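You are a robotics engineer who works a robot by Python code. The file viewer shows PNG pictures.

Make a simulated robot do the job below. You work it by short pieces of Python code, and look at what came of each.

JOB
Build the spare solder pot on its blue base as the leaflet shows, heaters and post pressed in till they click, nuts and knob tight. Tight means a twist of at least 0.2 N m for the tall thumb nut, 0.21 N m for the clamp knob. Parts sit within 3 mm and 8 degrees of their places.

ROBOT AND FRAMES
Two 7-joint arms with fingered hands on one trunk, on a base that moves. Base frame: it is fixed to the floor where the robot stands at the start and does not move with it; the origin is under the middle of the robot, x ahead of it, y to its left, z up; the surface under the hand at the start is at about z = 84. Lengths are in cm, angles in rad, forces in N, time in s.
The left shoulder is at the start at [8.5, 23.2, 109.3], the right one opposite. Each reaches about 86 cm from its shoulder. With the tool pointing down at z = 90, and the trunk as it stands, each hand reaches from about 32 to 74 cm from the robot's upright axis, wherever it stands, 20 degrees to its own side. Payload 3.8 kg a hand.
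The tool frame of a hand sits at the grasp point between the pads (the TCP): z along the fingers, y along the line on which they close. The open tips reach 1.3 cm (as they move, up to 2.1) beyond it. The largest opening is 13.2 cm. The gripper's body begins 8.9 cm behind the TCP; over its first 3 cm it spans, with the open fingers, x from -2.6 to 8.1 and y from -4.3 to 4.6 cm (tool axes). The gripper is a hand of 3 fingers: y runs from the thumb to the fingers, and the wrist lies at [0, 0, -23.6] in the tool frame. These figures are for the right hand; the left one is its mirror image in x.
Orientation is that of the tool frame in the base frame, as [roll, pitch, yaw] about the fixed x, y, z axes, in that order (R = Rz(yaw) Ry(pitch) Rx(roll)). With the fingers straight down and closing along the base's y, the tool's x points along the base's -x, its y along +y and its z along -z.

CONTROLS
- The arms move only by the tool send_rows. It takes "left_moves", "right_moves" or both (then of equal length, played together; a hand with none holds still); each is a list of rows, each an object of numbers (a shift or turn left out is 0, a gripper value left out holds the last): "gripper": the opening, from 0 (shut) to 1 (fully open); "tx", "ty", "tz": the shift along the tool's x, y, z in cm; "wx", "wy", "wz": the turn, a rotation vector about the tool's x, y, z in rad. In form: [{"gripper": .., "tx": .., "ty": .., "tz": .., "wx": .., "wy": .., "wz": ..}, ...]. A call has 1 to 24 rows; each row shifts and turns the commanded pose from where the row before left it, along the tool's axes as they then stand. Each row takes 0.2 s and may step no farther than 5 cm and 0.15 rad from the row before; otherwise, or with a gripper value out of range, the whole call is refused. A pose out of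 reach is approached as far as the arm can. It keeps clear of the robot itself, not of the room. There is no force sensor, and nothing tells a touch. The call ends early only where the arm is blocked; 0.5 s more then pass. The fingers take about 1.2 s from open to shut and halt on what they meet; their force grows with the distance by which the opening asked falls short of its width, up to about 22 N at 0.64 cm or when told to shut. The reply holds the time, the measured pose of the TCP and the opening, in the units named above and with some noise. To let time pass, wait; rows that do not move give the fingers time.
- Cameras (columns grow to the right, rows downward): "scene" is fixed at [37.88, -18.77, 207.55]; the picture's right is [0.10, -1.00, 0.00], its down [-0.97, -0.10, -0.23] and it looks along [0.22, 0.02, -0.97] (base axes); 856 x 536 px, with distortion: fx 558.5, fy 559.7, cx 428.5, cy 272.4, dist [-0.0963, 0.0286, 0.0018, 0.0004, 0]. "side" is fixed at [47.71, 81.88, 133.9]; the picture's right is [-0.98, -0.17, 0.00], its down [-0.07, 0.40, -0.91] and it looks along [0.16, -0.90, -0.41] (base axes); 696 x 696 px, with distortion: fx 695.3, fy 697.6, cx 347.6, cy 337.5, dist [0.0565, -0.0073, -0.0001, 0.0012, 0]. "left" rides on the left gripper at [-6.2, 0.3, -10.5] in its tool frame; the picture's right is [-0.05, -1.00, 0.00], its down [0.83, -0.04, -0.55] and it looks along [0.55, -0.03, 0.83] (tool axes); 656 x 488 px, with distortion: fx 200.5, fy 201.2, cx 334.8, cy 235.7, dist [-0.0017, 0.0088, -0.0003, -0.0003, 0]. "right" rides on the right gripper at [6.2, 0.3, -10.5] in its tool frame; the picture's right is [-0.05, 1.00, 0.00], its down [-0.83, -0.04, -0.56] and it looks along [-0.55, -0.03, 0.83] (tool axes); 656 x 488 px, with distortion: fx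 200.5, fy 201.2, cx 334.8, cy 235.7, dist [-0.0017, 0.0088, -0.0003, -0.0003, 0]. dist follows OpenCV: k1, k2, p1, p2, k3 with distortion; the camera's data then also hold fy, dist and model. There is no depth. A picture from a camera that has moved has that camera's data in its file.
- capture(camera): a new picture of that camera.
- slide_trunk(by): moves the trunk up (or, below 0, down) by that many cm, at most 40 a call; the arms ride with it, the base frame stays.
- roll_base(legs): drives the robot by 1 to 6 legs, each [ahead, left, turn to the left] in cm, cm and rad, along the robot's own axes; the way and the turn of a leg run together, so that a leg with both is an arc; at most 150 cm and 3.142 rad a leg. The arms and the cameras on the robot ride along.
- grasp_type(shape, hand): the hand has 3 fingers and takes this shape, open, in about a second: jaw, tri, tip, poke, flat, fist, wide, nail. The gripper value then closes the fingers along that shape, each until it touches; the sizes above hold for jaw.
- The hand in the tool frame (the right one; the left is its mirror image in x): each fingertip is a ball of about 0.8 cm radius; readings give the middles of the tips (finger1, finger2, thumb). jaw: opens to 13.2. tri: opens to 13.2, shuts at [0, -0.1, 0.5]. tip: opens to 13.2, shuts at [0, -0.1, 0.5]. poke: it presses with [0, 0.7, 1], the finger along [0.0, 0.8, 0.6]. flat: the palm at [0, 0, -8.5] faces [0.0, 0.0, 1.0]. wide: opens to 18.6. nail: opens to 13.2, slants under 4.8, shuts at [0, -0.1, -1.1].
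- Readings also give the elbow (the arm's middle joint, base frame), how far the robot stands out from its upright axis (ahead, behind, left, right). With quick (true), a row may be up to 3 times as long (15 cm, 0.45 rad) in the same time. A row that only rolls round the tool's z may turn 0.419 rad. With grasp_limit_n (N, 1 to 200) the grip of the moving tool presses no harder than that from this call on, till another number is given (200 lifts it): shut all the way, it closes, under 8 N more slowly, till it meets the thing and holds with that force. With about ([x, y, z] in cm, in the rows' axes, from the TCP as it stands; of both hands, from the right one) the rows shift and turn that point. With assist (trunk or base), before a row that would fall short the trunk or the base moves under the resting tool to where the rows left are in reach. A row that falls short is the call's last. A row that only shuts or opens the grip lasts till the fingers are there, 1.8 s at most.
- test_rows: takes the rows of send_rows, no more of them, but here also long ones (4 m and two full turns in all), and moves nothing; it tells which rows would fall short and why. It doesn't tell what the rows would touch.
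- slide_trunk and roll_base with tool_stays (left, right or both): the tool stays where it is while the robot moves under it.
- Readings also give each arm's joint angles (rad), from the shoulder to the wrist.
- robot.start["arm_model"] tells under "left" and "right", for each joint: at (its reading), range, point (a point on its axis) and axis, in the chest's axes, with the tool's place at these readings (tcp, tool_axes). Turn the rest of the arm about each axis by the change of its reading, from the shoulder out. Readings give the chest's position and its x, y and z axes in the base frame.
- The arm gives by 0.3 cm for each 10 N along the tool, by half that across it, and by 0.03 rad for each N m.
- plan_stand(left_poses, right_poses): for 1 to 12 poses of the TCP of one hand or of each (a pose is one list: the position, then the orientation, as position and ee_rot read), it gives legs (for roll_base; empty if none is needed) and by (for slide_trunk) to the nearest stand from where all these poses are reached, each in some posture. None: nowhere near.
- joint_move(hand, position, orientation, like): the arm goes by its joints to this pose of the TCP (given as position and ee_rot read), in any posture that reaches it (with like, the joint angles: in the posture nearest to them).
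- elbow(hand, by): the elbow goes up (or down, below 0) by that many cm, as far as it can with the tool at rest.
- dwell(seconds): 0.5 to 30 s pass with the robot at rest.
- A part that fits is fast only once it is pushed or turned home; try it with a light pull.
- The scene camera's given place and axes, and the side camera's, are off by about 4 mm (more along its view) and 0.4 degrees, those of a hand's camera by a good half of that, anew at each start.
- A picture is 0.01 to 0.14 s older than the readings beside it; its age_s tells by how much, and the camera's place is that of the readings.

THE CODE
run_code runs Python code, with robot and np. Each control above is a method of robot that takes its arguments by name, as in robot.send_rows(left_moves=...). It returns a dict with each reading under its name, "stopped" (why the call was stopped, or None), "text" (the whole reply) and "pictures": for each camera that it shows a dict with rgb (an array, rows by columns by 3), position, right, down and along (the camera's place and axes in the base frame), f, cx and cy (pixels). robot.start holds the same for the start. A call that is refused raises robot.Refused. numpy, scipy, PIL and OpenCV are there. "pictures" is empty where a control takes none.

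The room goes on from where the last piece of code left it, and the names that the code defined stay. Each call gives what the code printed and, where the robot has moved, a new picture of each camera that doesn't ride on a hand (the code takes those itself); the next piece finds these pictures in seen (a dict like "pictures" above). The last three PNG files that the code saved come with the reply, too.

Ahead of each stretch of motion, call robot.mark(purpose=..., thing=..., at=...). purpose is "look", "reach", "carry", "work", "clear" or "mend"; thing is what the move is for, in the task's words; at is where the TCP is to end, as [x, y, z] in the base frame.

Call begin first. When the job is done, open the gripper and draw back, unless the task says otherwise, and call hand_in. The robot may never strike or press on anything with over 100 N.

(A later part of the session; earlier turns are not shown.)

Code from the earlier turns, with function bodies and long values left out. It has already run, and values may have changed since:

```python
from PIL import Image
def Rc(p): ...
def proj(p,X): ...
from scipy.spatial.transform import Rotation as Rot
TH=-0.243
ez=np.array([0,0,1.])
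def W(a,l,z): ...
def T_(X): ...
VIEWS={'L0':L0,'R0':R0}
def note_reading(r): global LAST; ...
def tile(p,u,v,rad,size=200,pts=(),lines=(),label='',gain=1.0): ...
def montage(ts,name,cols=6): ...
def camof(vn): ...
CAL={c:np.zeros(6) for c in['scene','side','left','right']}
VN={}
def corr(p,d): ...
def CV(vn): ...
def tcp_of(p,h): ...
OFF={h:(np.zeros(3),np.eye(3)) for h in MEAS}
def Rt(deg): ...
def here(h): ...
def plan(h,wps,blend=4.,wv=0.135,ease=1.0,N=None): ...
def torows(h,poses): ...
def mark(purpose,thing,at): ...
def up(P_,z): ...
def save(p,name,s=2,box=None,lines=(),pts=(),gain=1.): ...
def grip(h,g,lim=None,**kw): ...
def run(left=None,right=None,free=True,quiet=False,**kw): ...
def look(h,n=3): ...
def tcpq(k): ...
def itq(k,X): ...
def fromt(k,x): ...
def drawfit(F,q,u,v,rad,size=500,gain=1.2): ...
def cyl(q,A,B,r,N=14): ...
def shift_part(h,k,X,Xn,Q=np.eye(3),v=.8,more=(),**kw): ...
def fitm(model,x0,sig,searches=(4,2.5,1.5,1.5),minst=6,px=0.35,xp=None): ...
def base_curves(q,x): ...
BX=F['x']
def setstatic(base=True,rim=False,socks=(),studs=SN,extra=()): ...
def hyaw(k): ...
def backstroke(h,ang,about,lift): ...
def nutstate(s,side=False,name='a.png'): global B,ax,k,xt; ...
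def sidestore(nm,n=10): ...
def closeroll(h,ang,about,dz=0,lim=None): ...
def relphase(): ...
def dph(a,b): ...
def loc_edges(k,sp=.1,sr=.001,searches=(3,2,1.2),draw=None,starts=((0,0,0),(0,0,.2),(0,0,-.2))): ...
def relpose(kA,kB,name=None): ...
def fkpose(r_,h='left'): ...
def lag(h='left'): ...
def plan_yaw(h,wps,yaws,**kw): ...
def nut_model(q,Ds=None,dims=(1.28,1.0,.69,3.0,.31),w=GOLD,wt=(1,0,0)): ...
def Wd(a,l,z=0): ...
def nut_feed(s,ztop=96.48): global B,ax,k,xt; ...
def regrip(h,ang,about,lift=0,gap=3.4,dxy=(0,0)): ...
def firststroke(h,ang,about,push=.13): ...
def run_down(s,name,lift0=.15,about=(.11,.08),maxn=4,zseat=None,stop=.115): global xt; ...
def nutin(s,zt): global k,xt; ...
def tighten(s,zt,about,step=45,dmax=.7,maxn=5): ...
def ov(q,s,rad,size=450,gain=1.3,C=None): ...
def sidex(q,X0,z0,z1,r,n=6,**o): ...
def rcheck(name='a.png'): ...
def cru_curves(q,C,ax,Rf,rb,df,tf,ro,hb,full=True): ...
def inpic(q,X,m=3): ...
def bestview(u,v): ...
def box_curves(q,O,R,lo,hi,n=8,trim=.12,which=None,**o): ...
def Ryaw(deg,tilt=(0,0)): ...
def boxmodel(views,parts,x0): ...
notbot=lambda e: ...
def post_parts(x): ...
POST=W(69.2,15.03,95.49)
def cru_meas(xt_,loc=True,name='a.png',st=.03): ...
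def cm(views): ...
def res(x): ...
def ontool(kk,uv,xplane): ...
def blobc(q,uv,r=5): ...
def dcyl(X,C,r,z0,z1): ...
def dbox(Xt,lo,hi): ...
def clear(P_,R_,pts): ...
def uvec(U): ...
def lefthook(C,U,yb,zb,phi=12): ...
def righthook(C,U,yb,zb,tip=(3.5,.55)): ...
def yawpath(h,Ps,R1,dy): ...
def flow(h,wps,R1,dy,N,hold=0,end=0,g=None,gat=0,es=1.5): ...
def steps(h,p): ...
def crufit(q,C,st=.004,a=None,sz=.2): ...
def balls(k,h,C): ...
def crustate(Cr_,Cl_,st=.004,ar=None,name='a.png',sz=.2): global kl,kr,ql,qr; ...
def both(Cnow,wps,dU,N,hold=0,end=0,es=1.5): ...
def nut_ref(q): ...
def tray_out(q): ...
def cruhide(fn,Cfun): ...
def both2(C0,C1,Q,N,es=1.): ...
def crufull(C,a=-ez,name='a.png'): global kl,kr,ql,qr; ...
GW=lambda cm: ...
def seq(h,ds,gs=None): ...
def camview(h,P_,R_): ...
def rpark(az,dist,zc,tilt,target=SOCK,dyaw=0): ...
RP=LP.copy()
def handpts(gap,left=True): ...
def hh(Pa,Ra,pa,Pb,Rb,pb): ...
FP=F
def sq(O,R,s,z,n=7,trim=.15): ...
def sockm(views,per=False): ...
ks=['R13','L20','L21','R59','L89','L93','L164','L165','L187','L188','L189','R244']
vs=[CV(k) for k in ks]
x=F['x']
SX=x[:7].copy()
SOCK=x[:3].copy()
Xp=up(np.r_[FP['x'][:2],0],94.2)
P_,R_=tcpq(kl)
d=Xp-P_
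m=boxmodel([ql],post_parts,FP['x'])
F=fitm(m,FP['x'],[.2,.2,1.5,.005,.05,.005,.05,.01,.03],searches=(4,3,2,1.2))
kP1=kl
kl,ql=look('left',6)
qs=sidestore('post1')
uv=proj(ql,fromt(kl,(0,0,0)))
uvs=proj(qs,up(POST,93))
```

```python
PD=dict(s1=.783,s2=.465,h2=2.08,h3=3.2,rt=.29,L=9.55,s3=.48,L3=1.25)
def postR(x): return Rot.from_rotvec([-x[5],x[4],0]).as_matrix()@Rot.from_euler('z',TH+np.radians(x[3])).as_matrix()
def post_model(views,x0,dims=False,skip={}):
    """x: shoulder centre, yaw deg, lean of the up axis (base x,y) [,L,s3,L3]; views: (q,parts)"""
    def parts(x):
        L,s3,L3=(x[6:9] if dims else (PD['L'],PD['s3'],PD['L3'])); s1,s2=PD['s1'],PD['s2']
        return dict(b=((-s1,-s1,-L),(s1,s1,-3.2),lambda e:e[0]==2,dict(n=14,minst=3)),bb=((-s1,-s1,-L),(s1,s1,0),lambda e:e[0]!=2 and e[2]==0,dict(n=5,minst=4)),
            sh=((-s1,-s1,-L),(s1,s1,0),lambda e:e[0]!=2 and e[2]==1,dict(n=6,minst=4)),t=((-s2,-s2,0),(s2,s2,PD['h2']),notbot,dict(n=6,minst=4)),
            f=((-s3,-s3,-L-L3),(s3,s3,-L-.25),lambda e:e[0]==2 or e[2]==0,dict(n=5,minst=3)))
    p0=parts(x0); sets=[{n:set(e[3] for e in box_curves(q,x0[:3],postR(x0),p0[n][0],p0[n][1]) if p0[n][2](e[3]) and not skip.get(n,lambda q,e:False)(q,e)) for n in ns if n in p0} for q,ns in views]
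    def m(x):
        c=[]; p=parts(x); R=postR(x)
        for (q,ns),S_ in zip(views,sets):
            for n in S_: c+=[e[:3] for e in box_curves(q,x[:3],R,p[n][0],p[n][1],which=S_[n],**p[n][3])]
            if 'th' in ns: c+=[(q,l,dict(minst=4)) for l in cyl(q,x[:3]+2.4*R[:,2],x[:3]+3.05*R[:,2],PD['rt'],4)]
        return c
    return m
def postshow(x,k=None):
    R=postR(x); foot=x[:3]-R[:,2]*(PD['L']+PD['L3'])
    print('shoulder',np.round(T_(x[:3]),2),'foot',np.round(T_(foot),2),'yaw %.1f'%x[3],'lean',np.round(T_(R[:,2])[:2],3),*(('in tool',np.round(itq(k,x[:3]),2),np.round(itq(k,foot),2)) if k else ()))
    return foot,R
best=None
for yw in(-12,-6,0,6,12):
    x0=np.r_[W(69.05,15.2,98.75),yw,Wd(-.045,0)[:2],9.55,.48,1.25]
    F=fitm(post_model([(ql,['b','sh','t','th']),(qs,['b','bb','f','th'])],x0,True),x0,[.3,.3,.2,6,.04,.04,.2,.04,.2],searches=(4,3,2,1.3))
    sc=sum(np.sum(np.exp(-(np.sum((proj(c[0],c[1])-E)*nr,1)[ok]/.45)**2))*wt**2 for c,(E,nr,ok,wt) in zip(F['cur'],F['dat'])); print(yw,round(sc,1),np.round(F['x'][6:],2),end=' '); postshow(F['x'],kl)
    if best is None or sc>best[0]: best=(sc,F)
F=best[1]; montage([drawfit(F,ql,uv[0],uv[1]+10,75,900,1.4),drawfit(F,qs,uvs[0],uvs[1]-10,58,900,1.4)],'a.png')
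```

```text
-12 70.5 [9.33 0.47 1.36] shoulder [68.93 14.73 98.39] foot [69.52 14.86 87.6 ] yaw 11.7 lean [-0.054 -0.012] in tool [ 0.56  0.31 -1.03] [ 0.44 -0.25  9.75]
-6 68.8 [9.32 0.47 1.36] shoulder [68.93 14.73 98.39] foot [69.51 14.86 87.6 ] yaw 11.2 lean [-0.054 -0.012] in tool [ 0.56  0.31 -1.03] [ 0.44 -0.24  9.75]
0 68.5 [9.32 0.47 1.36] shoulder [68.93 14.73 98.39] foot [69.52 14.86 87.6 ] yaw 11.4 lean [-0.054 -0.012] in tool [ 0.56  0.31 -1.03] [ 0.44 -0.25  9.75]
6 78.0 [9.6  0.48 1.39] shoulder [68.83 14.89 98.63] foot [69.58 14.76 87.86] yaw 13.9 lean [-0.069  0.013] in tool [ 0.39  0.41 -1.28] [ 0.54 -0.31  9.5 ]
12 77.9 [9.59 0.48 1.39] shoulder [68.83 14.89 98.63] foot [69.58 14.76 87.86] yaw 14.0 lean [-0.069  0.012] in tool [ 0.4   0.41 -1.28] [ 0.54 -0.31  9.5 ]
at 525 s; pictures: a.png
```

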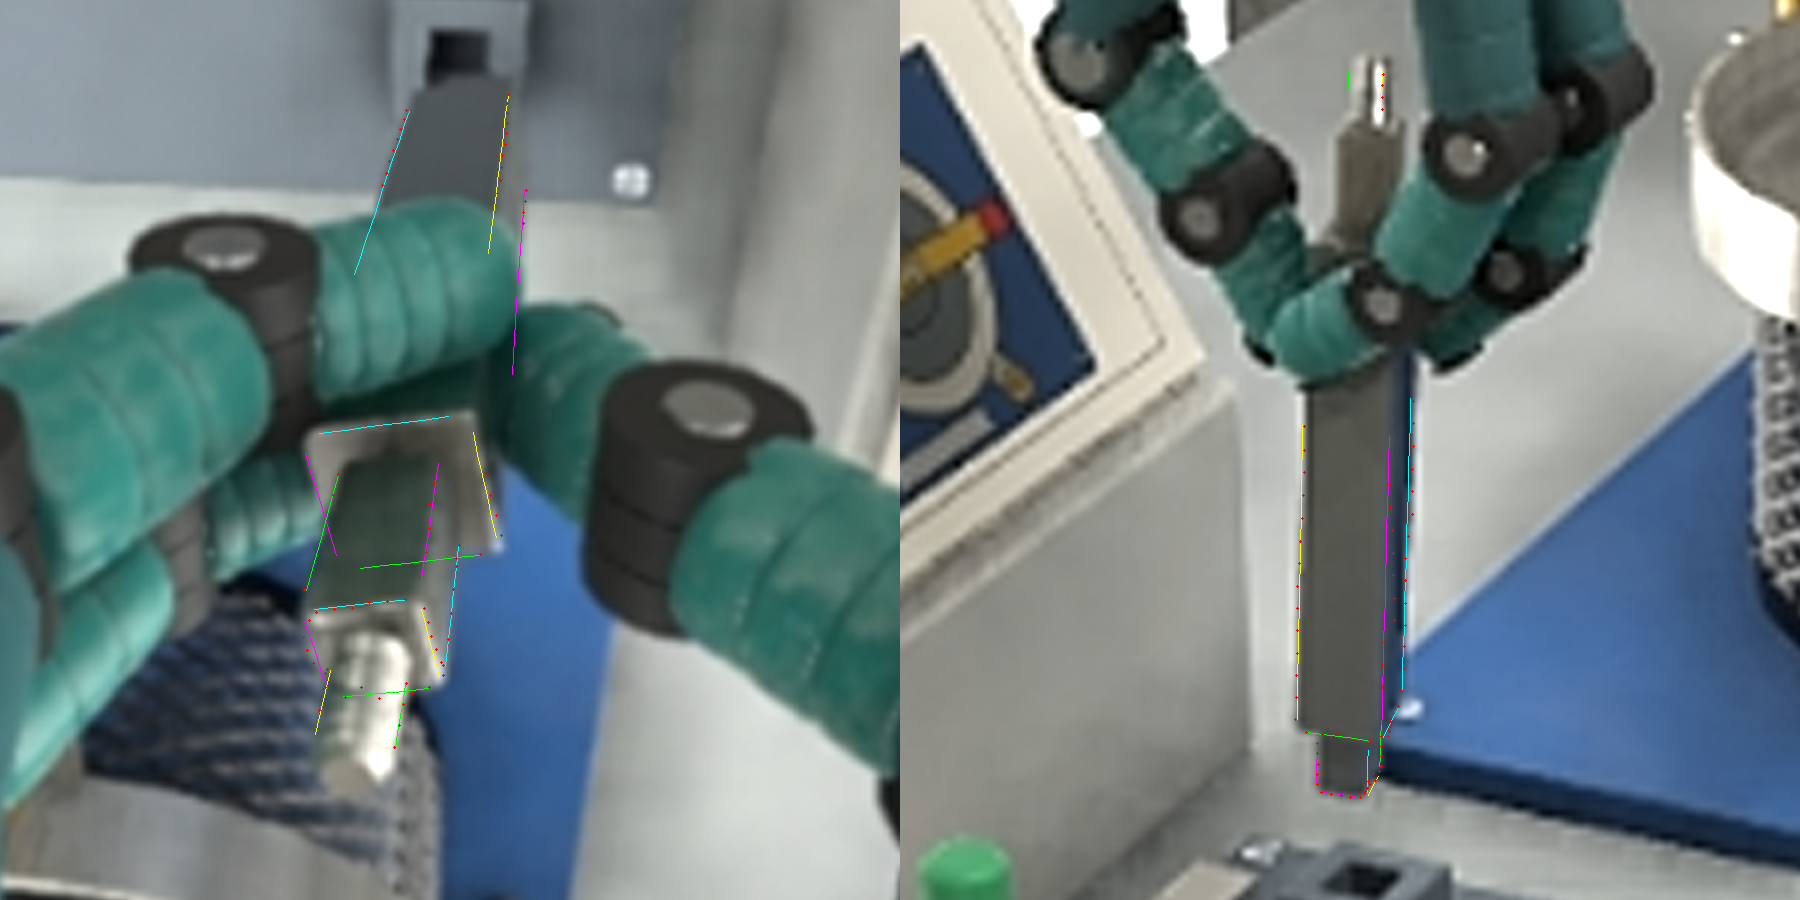

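```python
PD.update(L=9.6,s3=.48,L3=1.39)
kl,ql=look('left',6); qs=sidestore('post1'); x0=F['x'][:6]
F=fitm(post_model([(ql,['b','sh','t','th']),(qs,['b','bb','f','th'])],x0),x0,[.3,.3,.2,6,.04,.04],searches=(3,2,1.3)); foot,Rp=postshow(F['x'],kl)
P_,R_=tcpq(kl); PIN=dict(O=itq(kl,F['x'][:3]),R=R_.T@Rp)
def post_tcp(foot,yaw):
    Rp=Ryaw(yaw); Rh=Rp@PIN['R'].T; return foot+Rp[:,2]*(PD['L']+PD['L3'])-Rh@PIN['O'],Rh
Ph,Rh=post_tcp(up(SOCK,88.6),180.3); print(np.round(T_(Ph),2),np.degrees(Rot.from_matrix(Rh@Rt(0).T).as_euler('xyz')))
pl=flow('left',[dict(p=W(68.3,12,106.9),v=3.5,b=5),dict(p=W(63.5,-11,107.3),v=3.5,b=2),dict(p=up(Ph,105.5)+Wd(0,-.4),v=3,b=2.5),dict(p=Ph,v=2.5)],Rh,-194,20,hold=1,end=4)
print(steps('left',pl))
Pb,Rb=here('right'); hp=handpts(1.2)
for a in pl:
    Pa,Ra=a[0]+OFF['left'][0],OFF['left'][1]@a[1]; Rp=Ra@PIN['R']; O=Pa+Ra@PIN['O']
    pts=np.array([np.r_[PIN['O']-PIN['R'][:,2]*s,1.0] for s in np.linspace(0,10.3,8)]); c=clear(Pa,Ra,pts); c2=clear(Pa,Ra,hp)
    print(np.round(T_(O-Rp[:,2]*11),1),c['tray'],c['nuts'],'hand',c2['tray'],c2['nuts'],c2['stand'],hh(Pa,Ra,hp,Pb,Rb,RP))
print(robot.test_rows(left_moves=torows('left',pl))['text'])
Pa,Ra=post_tcp(up(SOCK,86.49-1.39),180.3); print(clear(Pa,Ra,hp),hh(Pa,Ra,hp,Pb,Rb,RP),hh(Pa,Ra,handpts(4.4),Pb,Rb,RP),clear(Pa,Ra,handpts(4.4)))
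```

```text
shoulder [68.82 14.88 98.63] foot [69.59 14.75 87.67] yaw 14.1 lean [-0.07   0.011] in tool [ 0.41  0.42 -1.28] [ 0.54 -0.32  9.69]
[ 61.29 -17.3   98.29] [   3.59311167   -1.61159013 -103.90556065]
(np.float64(2.64), np.float64(0.248))
[69.5 14.3 88.9] 10.5 7.8 hand 10.1 7.3 0.3 30.3
[69.2 13.4 91.4] 9.7 7.1 hand 10.3 7.8 0.6 30.0
[68.8 12.4 93.8] 8.6 6.3 hand 11.2 8.7 1.1 30.0
[68.3 10.8 95.8] 7.1 5.6 hand 11.8 9.6 1.2 28.6
[67.7  8.5 97. ] 5.2 4.3 hand 11.7 9.9 0.5 26.4
[67.   6.  97.3] 3.2 3.4 hand 11.0 9.8 0.3 24.0
[66.4  3.5 97.3] 2.0 3.6 hand 10.7 9.8 1.1 21.8
[65.8  1.  97.4] 2.0 4.7 hand 10.7 10.1 2.7 19.8
[65.3 -1.4 97.4] 2.1 6.5 hand 10.7 10.9 7.0 18.3
[64.8 -3.9 97.5] 2.1 7.7 hand 10.8 12.1 8.5 16.9
[64.3 -6.3 97.5] 2.2 6.6 hand 10.8 11.3 10.9 15.4
[63.8 -8.8 97.5] 2.2 6.0 hand 10.9 10.9 13.0 13.2
[ 63.4 -11.2  97.4] 2.0 6.2 hand 10.7 11.0 15.8 11.0
[ 62.9 -13.2  96.9] 1.6 6.9 hand 10.2 11.1 18.7 9.6
[ 62.4 -15.2  96.4] 1.2 8.0 hand 9.7 11.3 21.7 8.5
[ 61.9 -16.9  95.1] 1.6 8.7 hand 8.8 11.3 23.8 7.8
[ 61.7 -17.2  93.3] 1.9 8.7 hand 7.1 10.1 24.1 6.9
[ 61.7 -17.1  91.4] 1.8 8.6 hand 5.3 8.8 24.0 6.0
[ 61.7 -17.   89.5] 1.7 8.5 hand 3.6 7.7 23.9 5.2
[ 61.7 -17.   88.6] 1.6 8.5 hand 2.8 7.1 23.9 5.0
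every row is in reach
left fingertips at the last pose, as now bent (base frame): [[54.7, -32.8, 98.2], [56.9, -31.3, 98.0], [54.2, -31.2, 98.0]]
{'tray': 1.4, 'nuts': 5.2, 'base': 8.4, 'stand': 23.9, 'table': 9.4, 'post': 29.8} 4.9 4.2 {'tray': 1.9, 'nuts': 4.7, 'base': 8.3, 'stand': 23.9, 'table': 9.3, 'post': 29.8}
at 525 s; pictures: scene, side
```

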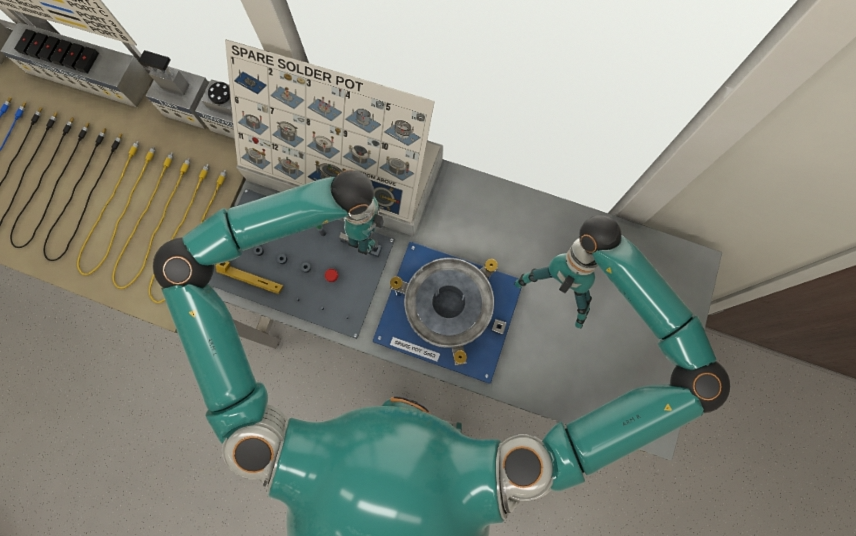

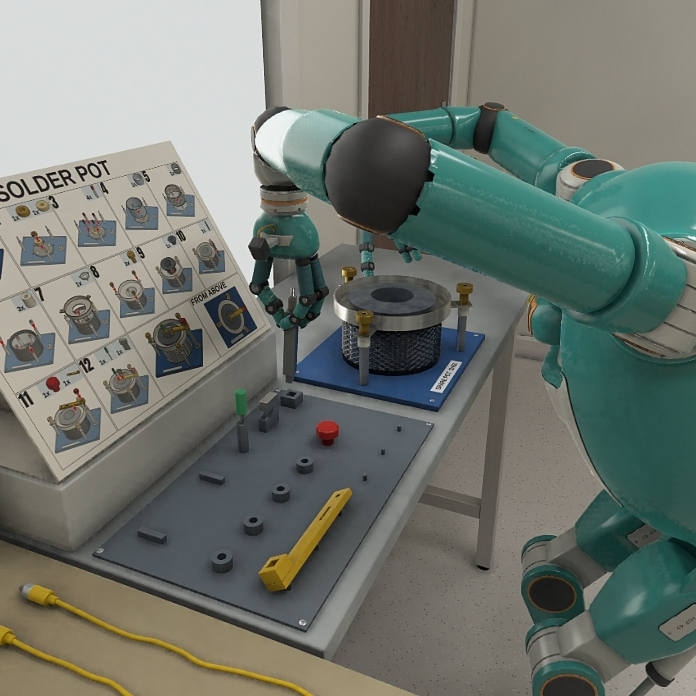

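```python
pl=flow('left',[dict(p=W(68.3,12,107.1),v=3.5,b=5),dict(p=W(63.5,-11,107.6),v=3.5,b=2),dict(p=up(Ph,106.8)+Wd(0,-.7),v=3,b=2.2),dict(p=Ph,v=2.5)],Rh,-194,21,hold=1,end=4)
mark('carry','post',Ph)
run(left=pl,quick=True)
kl,ql=look('left',6); kr,qr=look('right',8); qs=sidestore('post2')
im=Image.new('RGB',(1968,732)); im.paste(save(ql,None,1.5),(0,0)); im.paste(save(qr,None,1.5),(984,0)); im.save('a.png'); print(kl,kr,LAST['left_fingertips'])
```

```text
left T [ 61.04 -17.4   98.2 ] yaw -103.9 lean [ 0.0555 -0.0304] meas-cmd [ 0.11 -0.13  0.04] gap 0.61 q [2.37, 0.21, -1.19, 1.44, -1.36, 1.64, -1.85]
L249 R250 [[-1.22, 0.34, 0.41], [1.24, 1.38, 0.55], [0.02, -0.92, 0.31]]
at 530 s; pictures: scene, side, a.png
```

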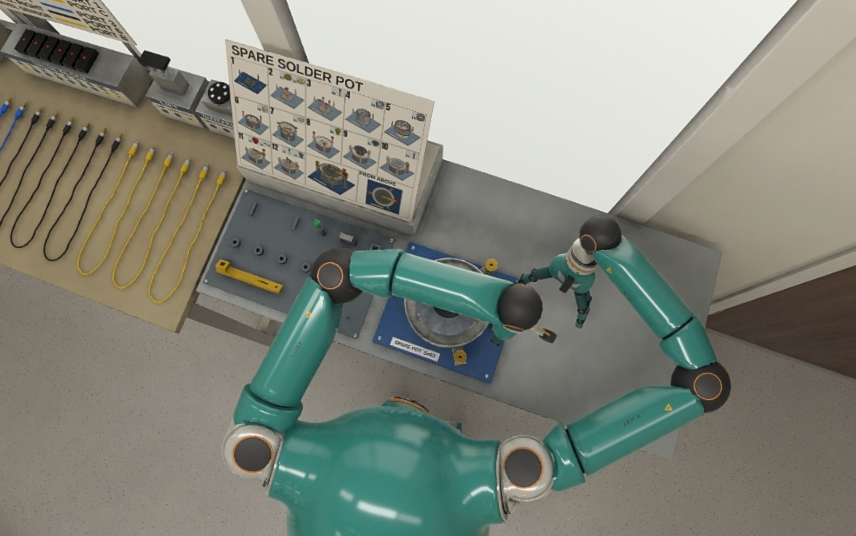

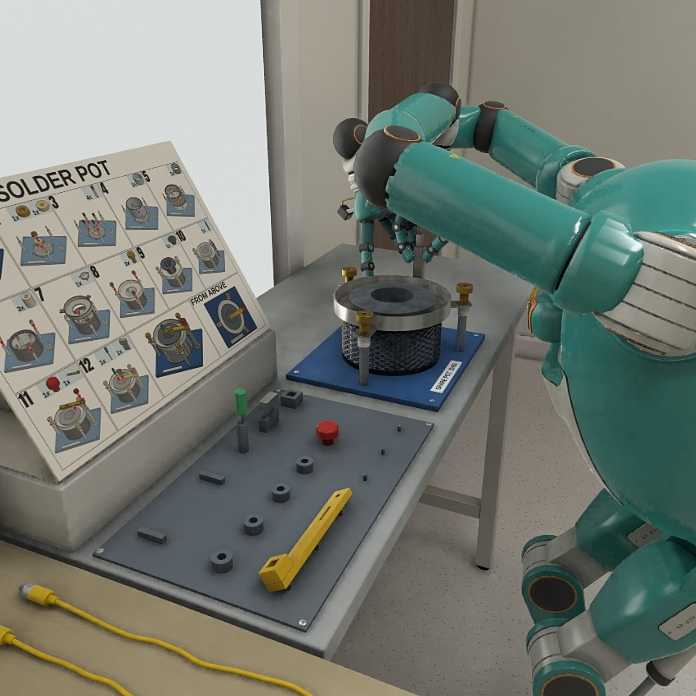

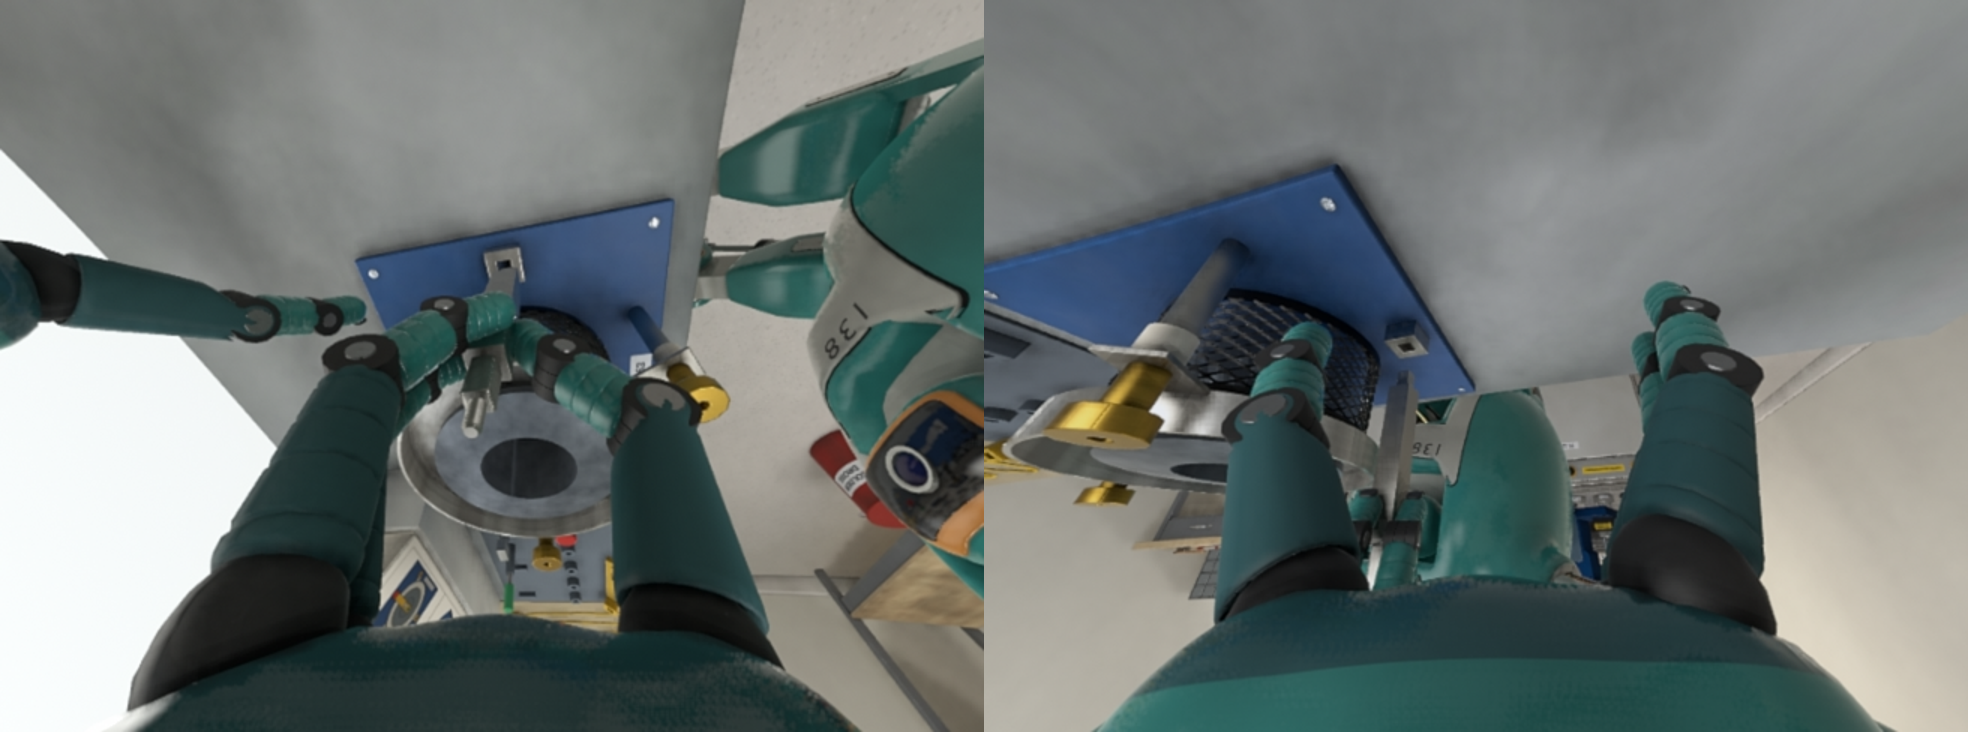

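```python
def sockcur(q,hole=True,which=(0,1,2,3)):
    R=Ryaw(SX[3]); c=[(q,X,dict(minst=8,wt=1.5)) for i,X in enumerate(sq(SOCK,R,SX[4],0,9)) if i in which]
    if hole: c+=[(q,X,dict(minst=8,wt=1.)) for X in sq(SOCK,R,SX[5],0,5,.1)]
    return c
def shiftview(k,d):
    q=corr(VIEWS[k],CAL[camof(k)]); VN[k]=VN.get(k,np.zeros(6))+np.r_[Rc(q)@d,0,0,0]; return CV(k)
def onsock(k,hole=True,which=(0,1,2,3),quiet=False):
    q=CV(k)
    F=fitm(lambda x:[(c[0],c[1]+np.r_[x,0],c[2]) for c in sockcur(q,hole,which)],[0,0],[.1,.1],searches=(2,1.3,1.))
    print(k,'socket off',np.round(T_(np.r_[F['x'],0])[:2],3),F['rms']); return shiftview(k,-np.r_[F['x'],0])
def hidden_by(Pq,q,X,O,R,lo,hi):
    o=R.T@(q['position']-O); d=(X-q['position'])@R; t0=(np.array(lo)-o)/d; t1=(np.array(hi)-o)/d; tn=np.minimum(t0,t1).max(1); tf=np.maximum(t0,t1).min(1); return (tn<tf)&(tn<.999)
def cull(cs,fn):
    out=[]
    for c in cs:
        idx=np.where(~fn(c[0],c[1]))[0]
        for part in np.split(idx,np.where(np.diff(idx)>1)[0]+1):
            if len(part)>=2: out.append((c[0],c[1][part],c[2]))
    return out
def postpred(k):
    P_,R_=tcpq(k); Rp=R_@PIN['R']; z=Rp[:,2]; R0=Rot.from_rotvec([z[1],-z[0],0]).as_matrix()@Rp
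    return np.r_[P_+R_@PIN['O'],np.degrees(np.arctan2(R0[1,0],R0[0,0])-TH),z[0],z[1]]
def postmeas(name='a.png',hole=True,foot=True):
    global kl,ql,kr,qr
    kl,ql=look('left',6); kr,qr=look('right',8); x0=postpred(kl); Rp=postR(x0)
    hid=lambda q,X:hidden_by(None,q,X,x0[:3],Rp,(-1.,-1.,-PD['L']-(0 if q['position'][2]>103 else 1.5*foot)),(1.,1.,0))
    setstatic(False,False,[],[],[lambda q:cull(base_curves(q,BX)[:4]+sockcur(q,hole),hid)])
    ql=loc_edges(kl,starts=((0,0,0),)); qr=loc_edges(kr,starts=((0,0,0),))
    out={}
    for k in(kl,kr):
        q=CV(k); cs=cull(sockcur(q,hole),hid); F=fitm(lambda x:[(c[0],c[1]+np.r_[x,0],c[2]) for c in cs],[0,0],[.06,.06],searches=(2,1.3,1.)); print(k,'socket off',np.round(T_(np.r_[F['x'],0])[:2],3),end='; '); out[k]=shiftview(k,-np.r_[F['x'],0])
    ql,qr=out[kl],out[kr]; x0=postpred(kl); print(); print('pred ',end=''); postshow(x0)
    nr=['b','bb','f'] if foot else ['b','bb']
    F=fitm(post_model([(ql,['b','bb','sh','t','th'])],x0),x0,[.15,.15,.1,3,.02,.02],searches=(3,2,1.3)); print('left ',end=''); postshow(F['x'],kl)
    F=fitm(post_model([(ql,['b','bb','sh','t','th']),(qr,nr)],x0),F['x'],[.15,.15,.1,3,.02,.02],searches=(2.5,1.6,1.2)); print('both ',end=''); postshow(F['x'],kl); print(F['rms'])
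    uv=proj(ql,up(SOCK,94)); uvr=proj(qr,up(SOCK,90.5)); G_=dict(F); 
    t1=drawfit(F,ql,uv[0]-3,uv[1]+15,70,900,1.3); t2=drawfit(F,qr,uvr[0],uvr[1],55,900,1.5); montage([t1,t2],name)
    print('tcp-cmd',np.round(T_(tcp_of(VIEWS[kl],'left')[0]-here('left')[0]),2),LAST['left_fingertips'])
    return F['x']
xP=postmeas()
```

```text
loc L251 [-0.08 -0.04 -0.05] [-0.0003 -0.0001  0.0003] sd [0.023 0.024 0.025] n 59 med 0.23 sc 63
loc R252 [-0.04 -0.09  0.16] [ 0.0001 -0.0006  0.0002] sd [0.021 0.023 0.022] n 80 med 0.13 sc 87
L251 socket off [-0.003  0.024]; R252 socket off [-0.008 -0.001]; 
pred shoulder [ 61.54 -17.16  99.52] foot [ 61.46 -17.19  88.53] yaw 180.3 lean [0.007 0.002]
left shoulder [ 61.54 -17.3   99.54] foot [ 61.27 -17.11  88.55] yaw 181.6 lean [ 0.025 -0.017] in tool [ 0.28  0.45 -1.29] [ 0.57 -0.52  9.65]
both shoulder [ 61.53 -17.33  99.6 ] foot [ 61.3  -17.06  88.61] yaw 181.3 lean [ 0.021 -0.024] in tool [ 0.25  0.45 -1.35] [ 0.62 -0.5   9.59]
[(8, 0.2), (7, 0.24), (9, 0.16), (4, 0.71), (2, 0.61), (3, 0.42), (1, 0.48), (0, 0), (3, 0.3), (4, 0.42), (6, 0.12), (6, 0.33), (6, 0.48), (3, 0.45), (4, 0.06), (4, 1.02), (3, 0.49), (4, 0.14), (13, 0.24), (14, 0.11), (7, 0.2), (4, 0.11), (4, 0.14), (4, 0.49), (5, 0.17), (5, 0.58), (5, 0.35), (5, 0.56)]
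tcp-cmd [0. 0. 0.] [[-1.22, 0.34, 0.41], [1.24, 1.38, 0.55], [0.02, -0.92, 0.31]]
at 530 s; pictures: a.png
```

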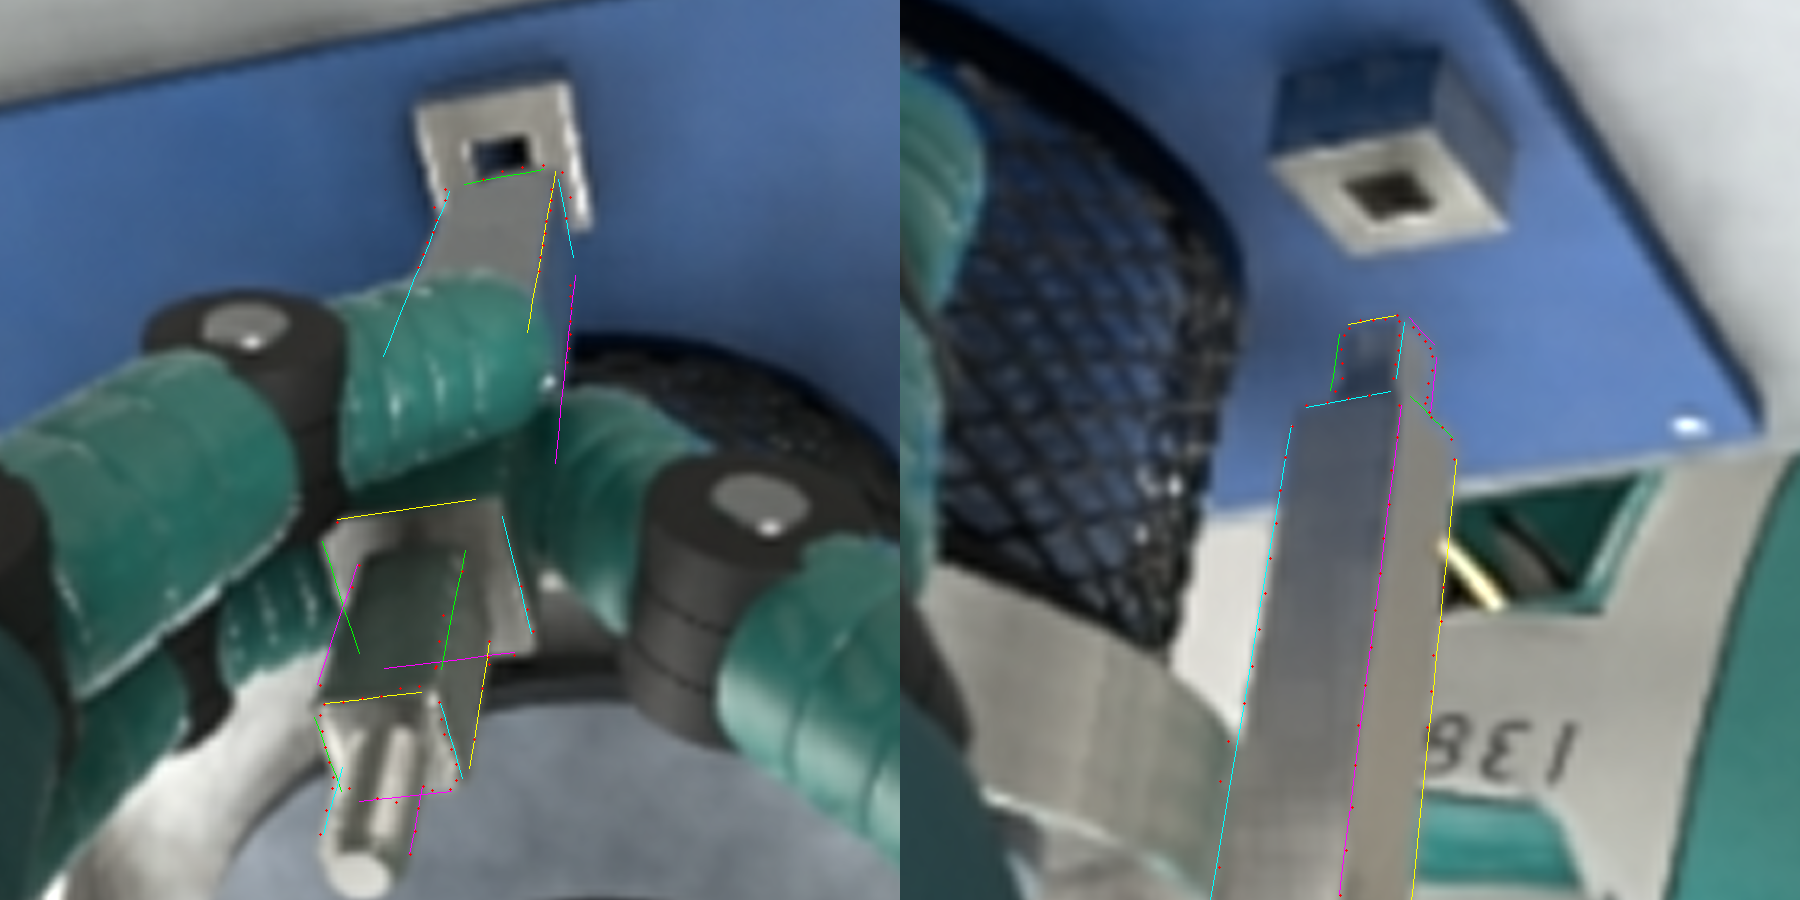

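```python
def setpin(x,k):
    P_,R_=tcpq(k); PIN.update(O=itq(k,x[:3]),R=R_.T@postR(x))
def postmove(x,footn,yaw=180.3,v=.8,gain=1.,**kw):
    Rp=postR(x); foot=x[:3]-Rp[:,2]*(PD['L']+PD['L3']); Q=Rot.from_rotvec(gain*Rot.from_matrix(Ryaw(yaw)@Rp.T).as_rotvec()).as_matrix()
    return shift_part('left',kl,foot,footn,Q,v=v,**kw)
setpin(xP,kl); pl=postmove(xP,up(SOCK,86.82)); mark('carry','post',pl[-1][0]+OFF['left'][0])
run(left=pl)
xP=postmeas(hole=False)
```

```text
left T [ 61.31 -17.06  96.33] yaw -105.2 lean [ 0.0788 -0.0544] meas-cmd [ 0.18 -0.12 -0.04] gap 0.66 q [2.33, 0.24, -1.21, 1.51, -1.4, 1.59, -1.85]
loc L253 [-0.07  0.02 -0.05] [-0.0002 -0.0003  0.0004] sd [0.022 0.023 0.026] n 40 med 0.21 sc 51
loc R254 [-0.01 -0.07  0.12] [ 0.0002 -0.0006  0.0004] sd [0.023 0.024 0.026] n 39 med 0.12 sc 48
L253 socket off [-0.001  0.011]; R254 socket off [-0.017 -0.002]; 
pred shoulder [ 61.77 -16.9   97.77] foot [ 61.81 -16.89  86.78] yaw 180.1 lean [-0.004 -0.002]
left shoulder [ 61.73 -16.94  97.82] foot [ 61.85 -16.96  86.84] yaw 181.0 lean [-0.011  0.002] in tool [ 0.2   0.43 -1.41] [ 0.56 -0.45  9.54]
both shoulder [ 61.73 -16.94  97.82] foot [ 61.86 -16.94  86.84] yaw 181.0 lean [-0.012 -0.   ] in tool [ 0.2   0.43 -1.41] [ 0.59 -0.44  9.54]
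[(8, 0.1), (8, 0.3), (8, 0.13), (5, 0.23), (5, 0.17), (2, 0.71), (0, 0), (0, 0), (3, 0.25), (5, 0.71), (6, 0.31), (6, 0.42), (6, 0.26), (3, 0.77), (6, 0.26), (4, 1.03), (4, 0.27), (4, 0.33), (12, 0.19), (14, 0.08), (13, 0.25), (4, 0.12), (4, 0.03), (5, 0.26), (5, 0.37), (5, 0.61), (4, 0.19), (5, 0.41)]
tcp-cmd [0. 0. 0.] [[-1.22, 0.34, 0.41], [1.24, 1.38, 0.55], [0.02, -0.92, 0.31]]
at 531 s; pictures: scene, side, a.png
```

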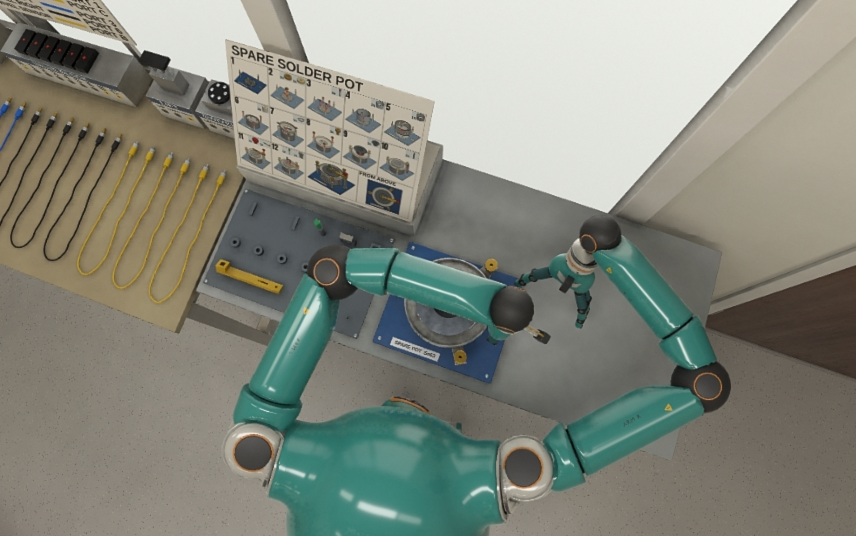

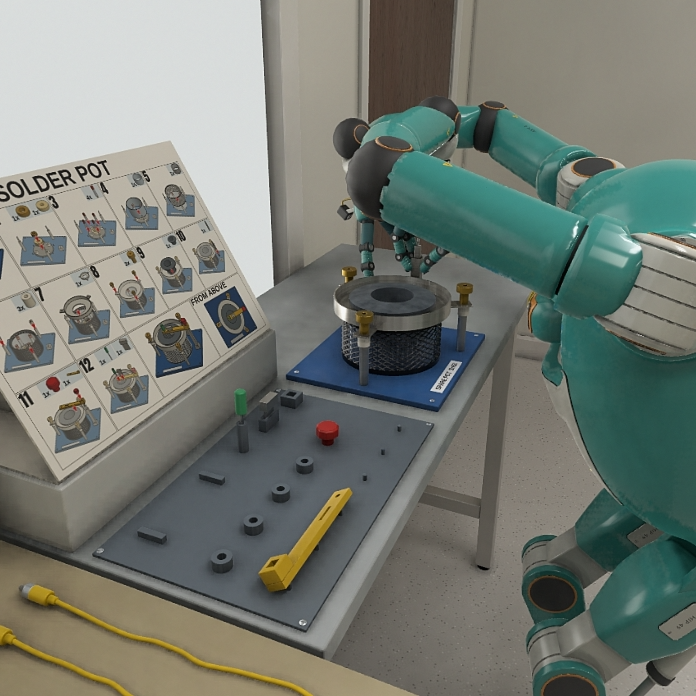

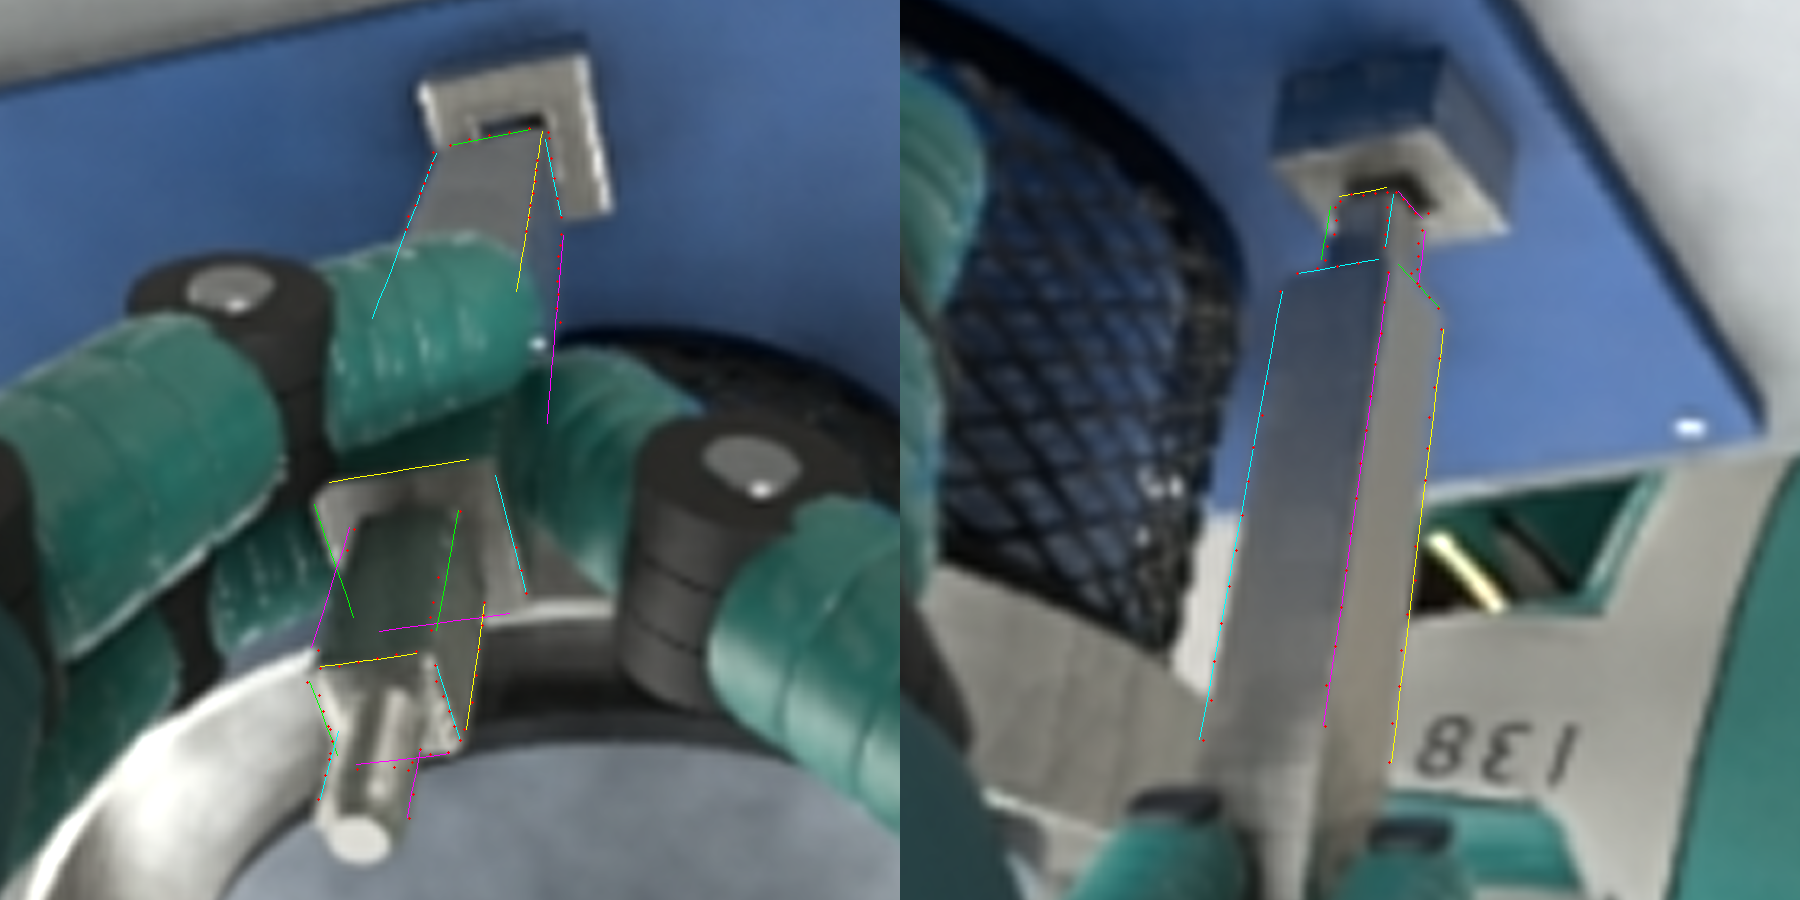

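```python
setpin(xP,kl); pl=postmove(xP,up(SOCK,86.66)+Wd(.04,0),v=.3,gain=.8,more=[dict(d=-.75*ez,v=.3)]); mark('carry','post',pl[-1][0]+OFF['left'][0])
run(left=pl,free=False)
xP=postmeas(hole=False,foot=False)
```

```text
left T [ 61.34 -17.01  95.49] yaw -105.5 lean [ 0.0679 -0.0533] meas-cmd [ 0.22 -0.05  0.04] gap 0.67 q [2.32, 0.23, -1.22, 1.51, -1.41, 1.58, -1.86]
loc L255 [-0.06 -0.09 -0.04] [0.0001 0.     0.0002] sd [0.021 0.022 0.024] n 34 med 0.22 sc 48
loc R256 [-0.03 -0.06  0.13] [ 0.0004 -0.0005  0.0005] sd [0.022 0.024 0.024] n 48 med 0.15 sc 58
L255 socket off [-0.003  0.005]; R256 socket off [-0.004 -0.002]; 
pred shoulder [ 61.75 -16.97  96.91] foot [ 61.76 -16.96  85.92] yaw 180.7 lean [-0.001 -0.002]
left shoulder [ 61.76 -16.94  96.89] foot [ 61.74 -16.97  85.9 ] yaw 180.6 lean [0.001 0.003] in tool [ 0.23  0.43 -1.38] [ 0.57 -0.46  9.57]
both shoulder [ 61.76 -16.94  96.89] foot [ 61.74 -16.96  85.9 ] yaw 180.7 lean [0.001 0.002] in tool [ 0.23  0.43 -1.38] [ 0.58 -0.45  9.56]
[(8, 0.37), (8, 0.25), (9, 0.09), (4, 0.14), (5, 0.3), (2, 0.15), (0, 0), (0, 0), (3, 0.28), (4, 0.32), (6, 0.23), (6, 0.58), (6, 0.38), (3, 0.59), (5, 0.24), (4, 0.45), (4, 0.37), (4, 0.05), (11, 0.26), (14, 0.08), (12, 0.23), (5, 0.47), (2, 0.16)]
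tcp-cmd [0.04 0.07 0.08] [[-1.22, 0.34, 0.41], [1.24, 1.38, 0.55], [0.02, -0.92, 0.31]]
at 532 s; pictures: scene, side, a.png
```

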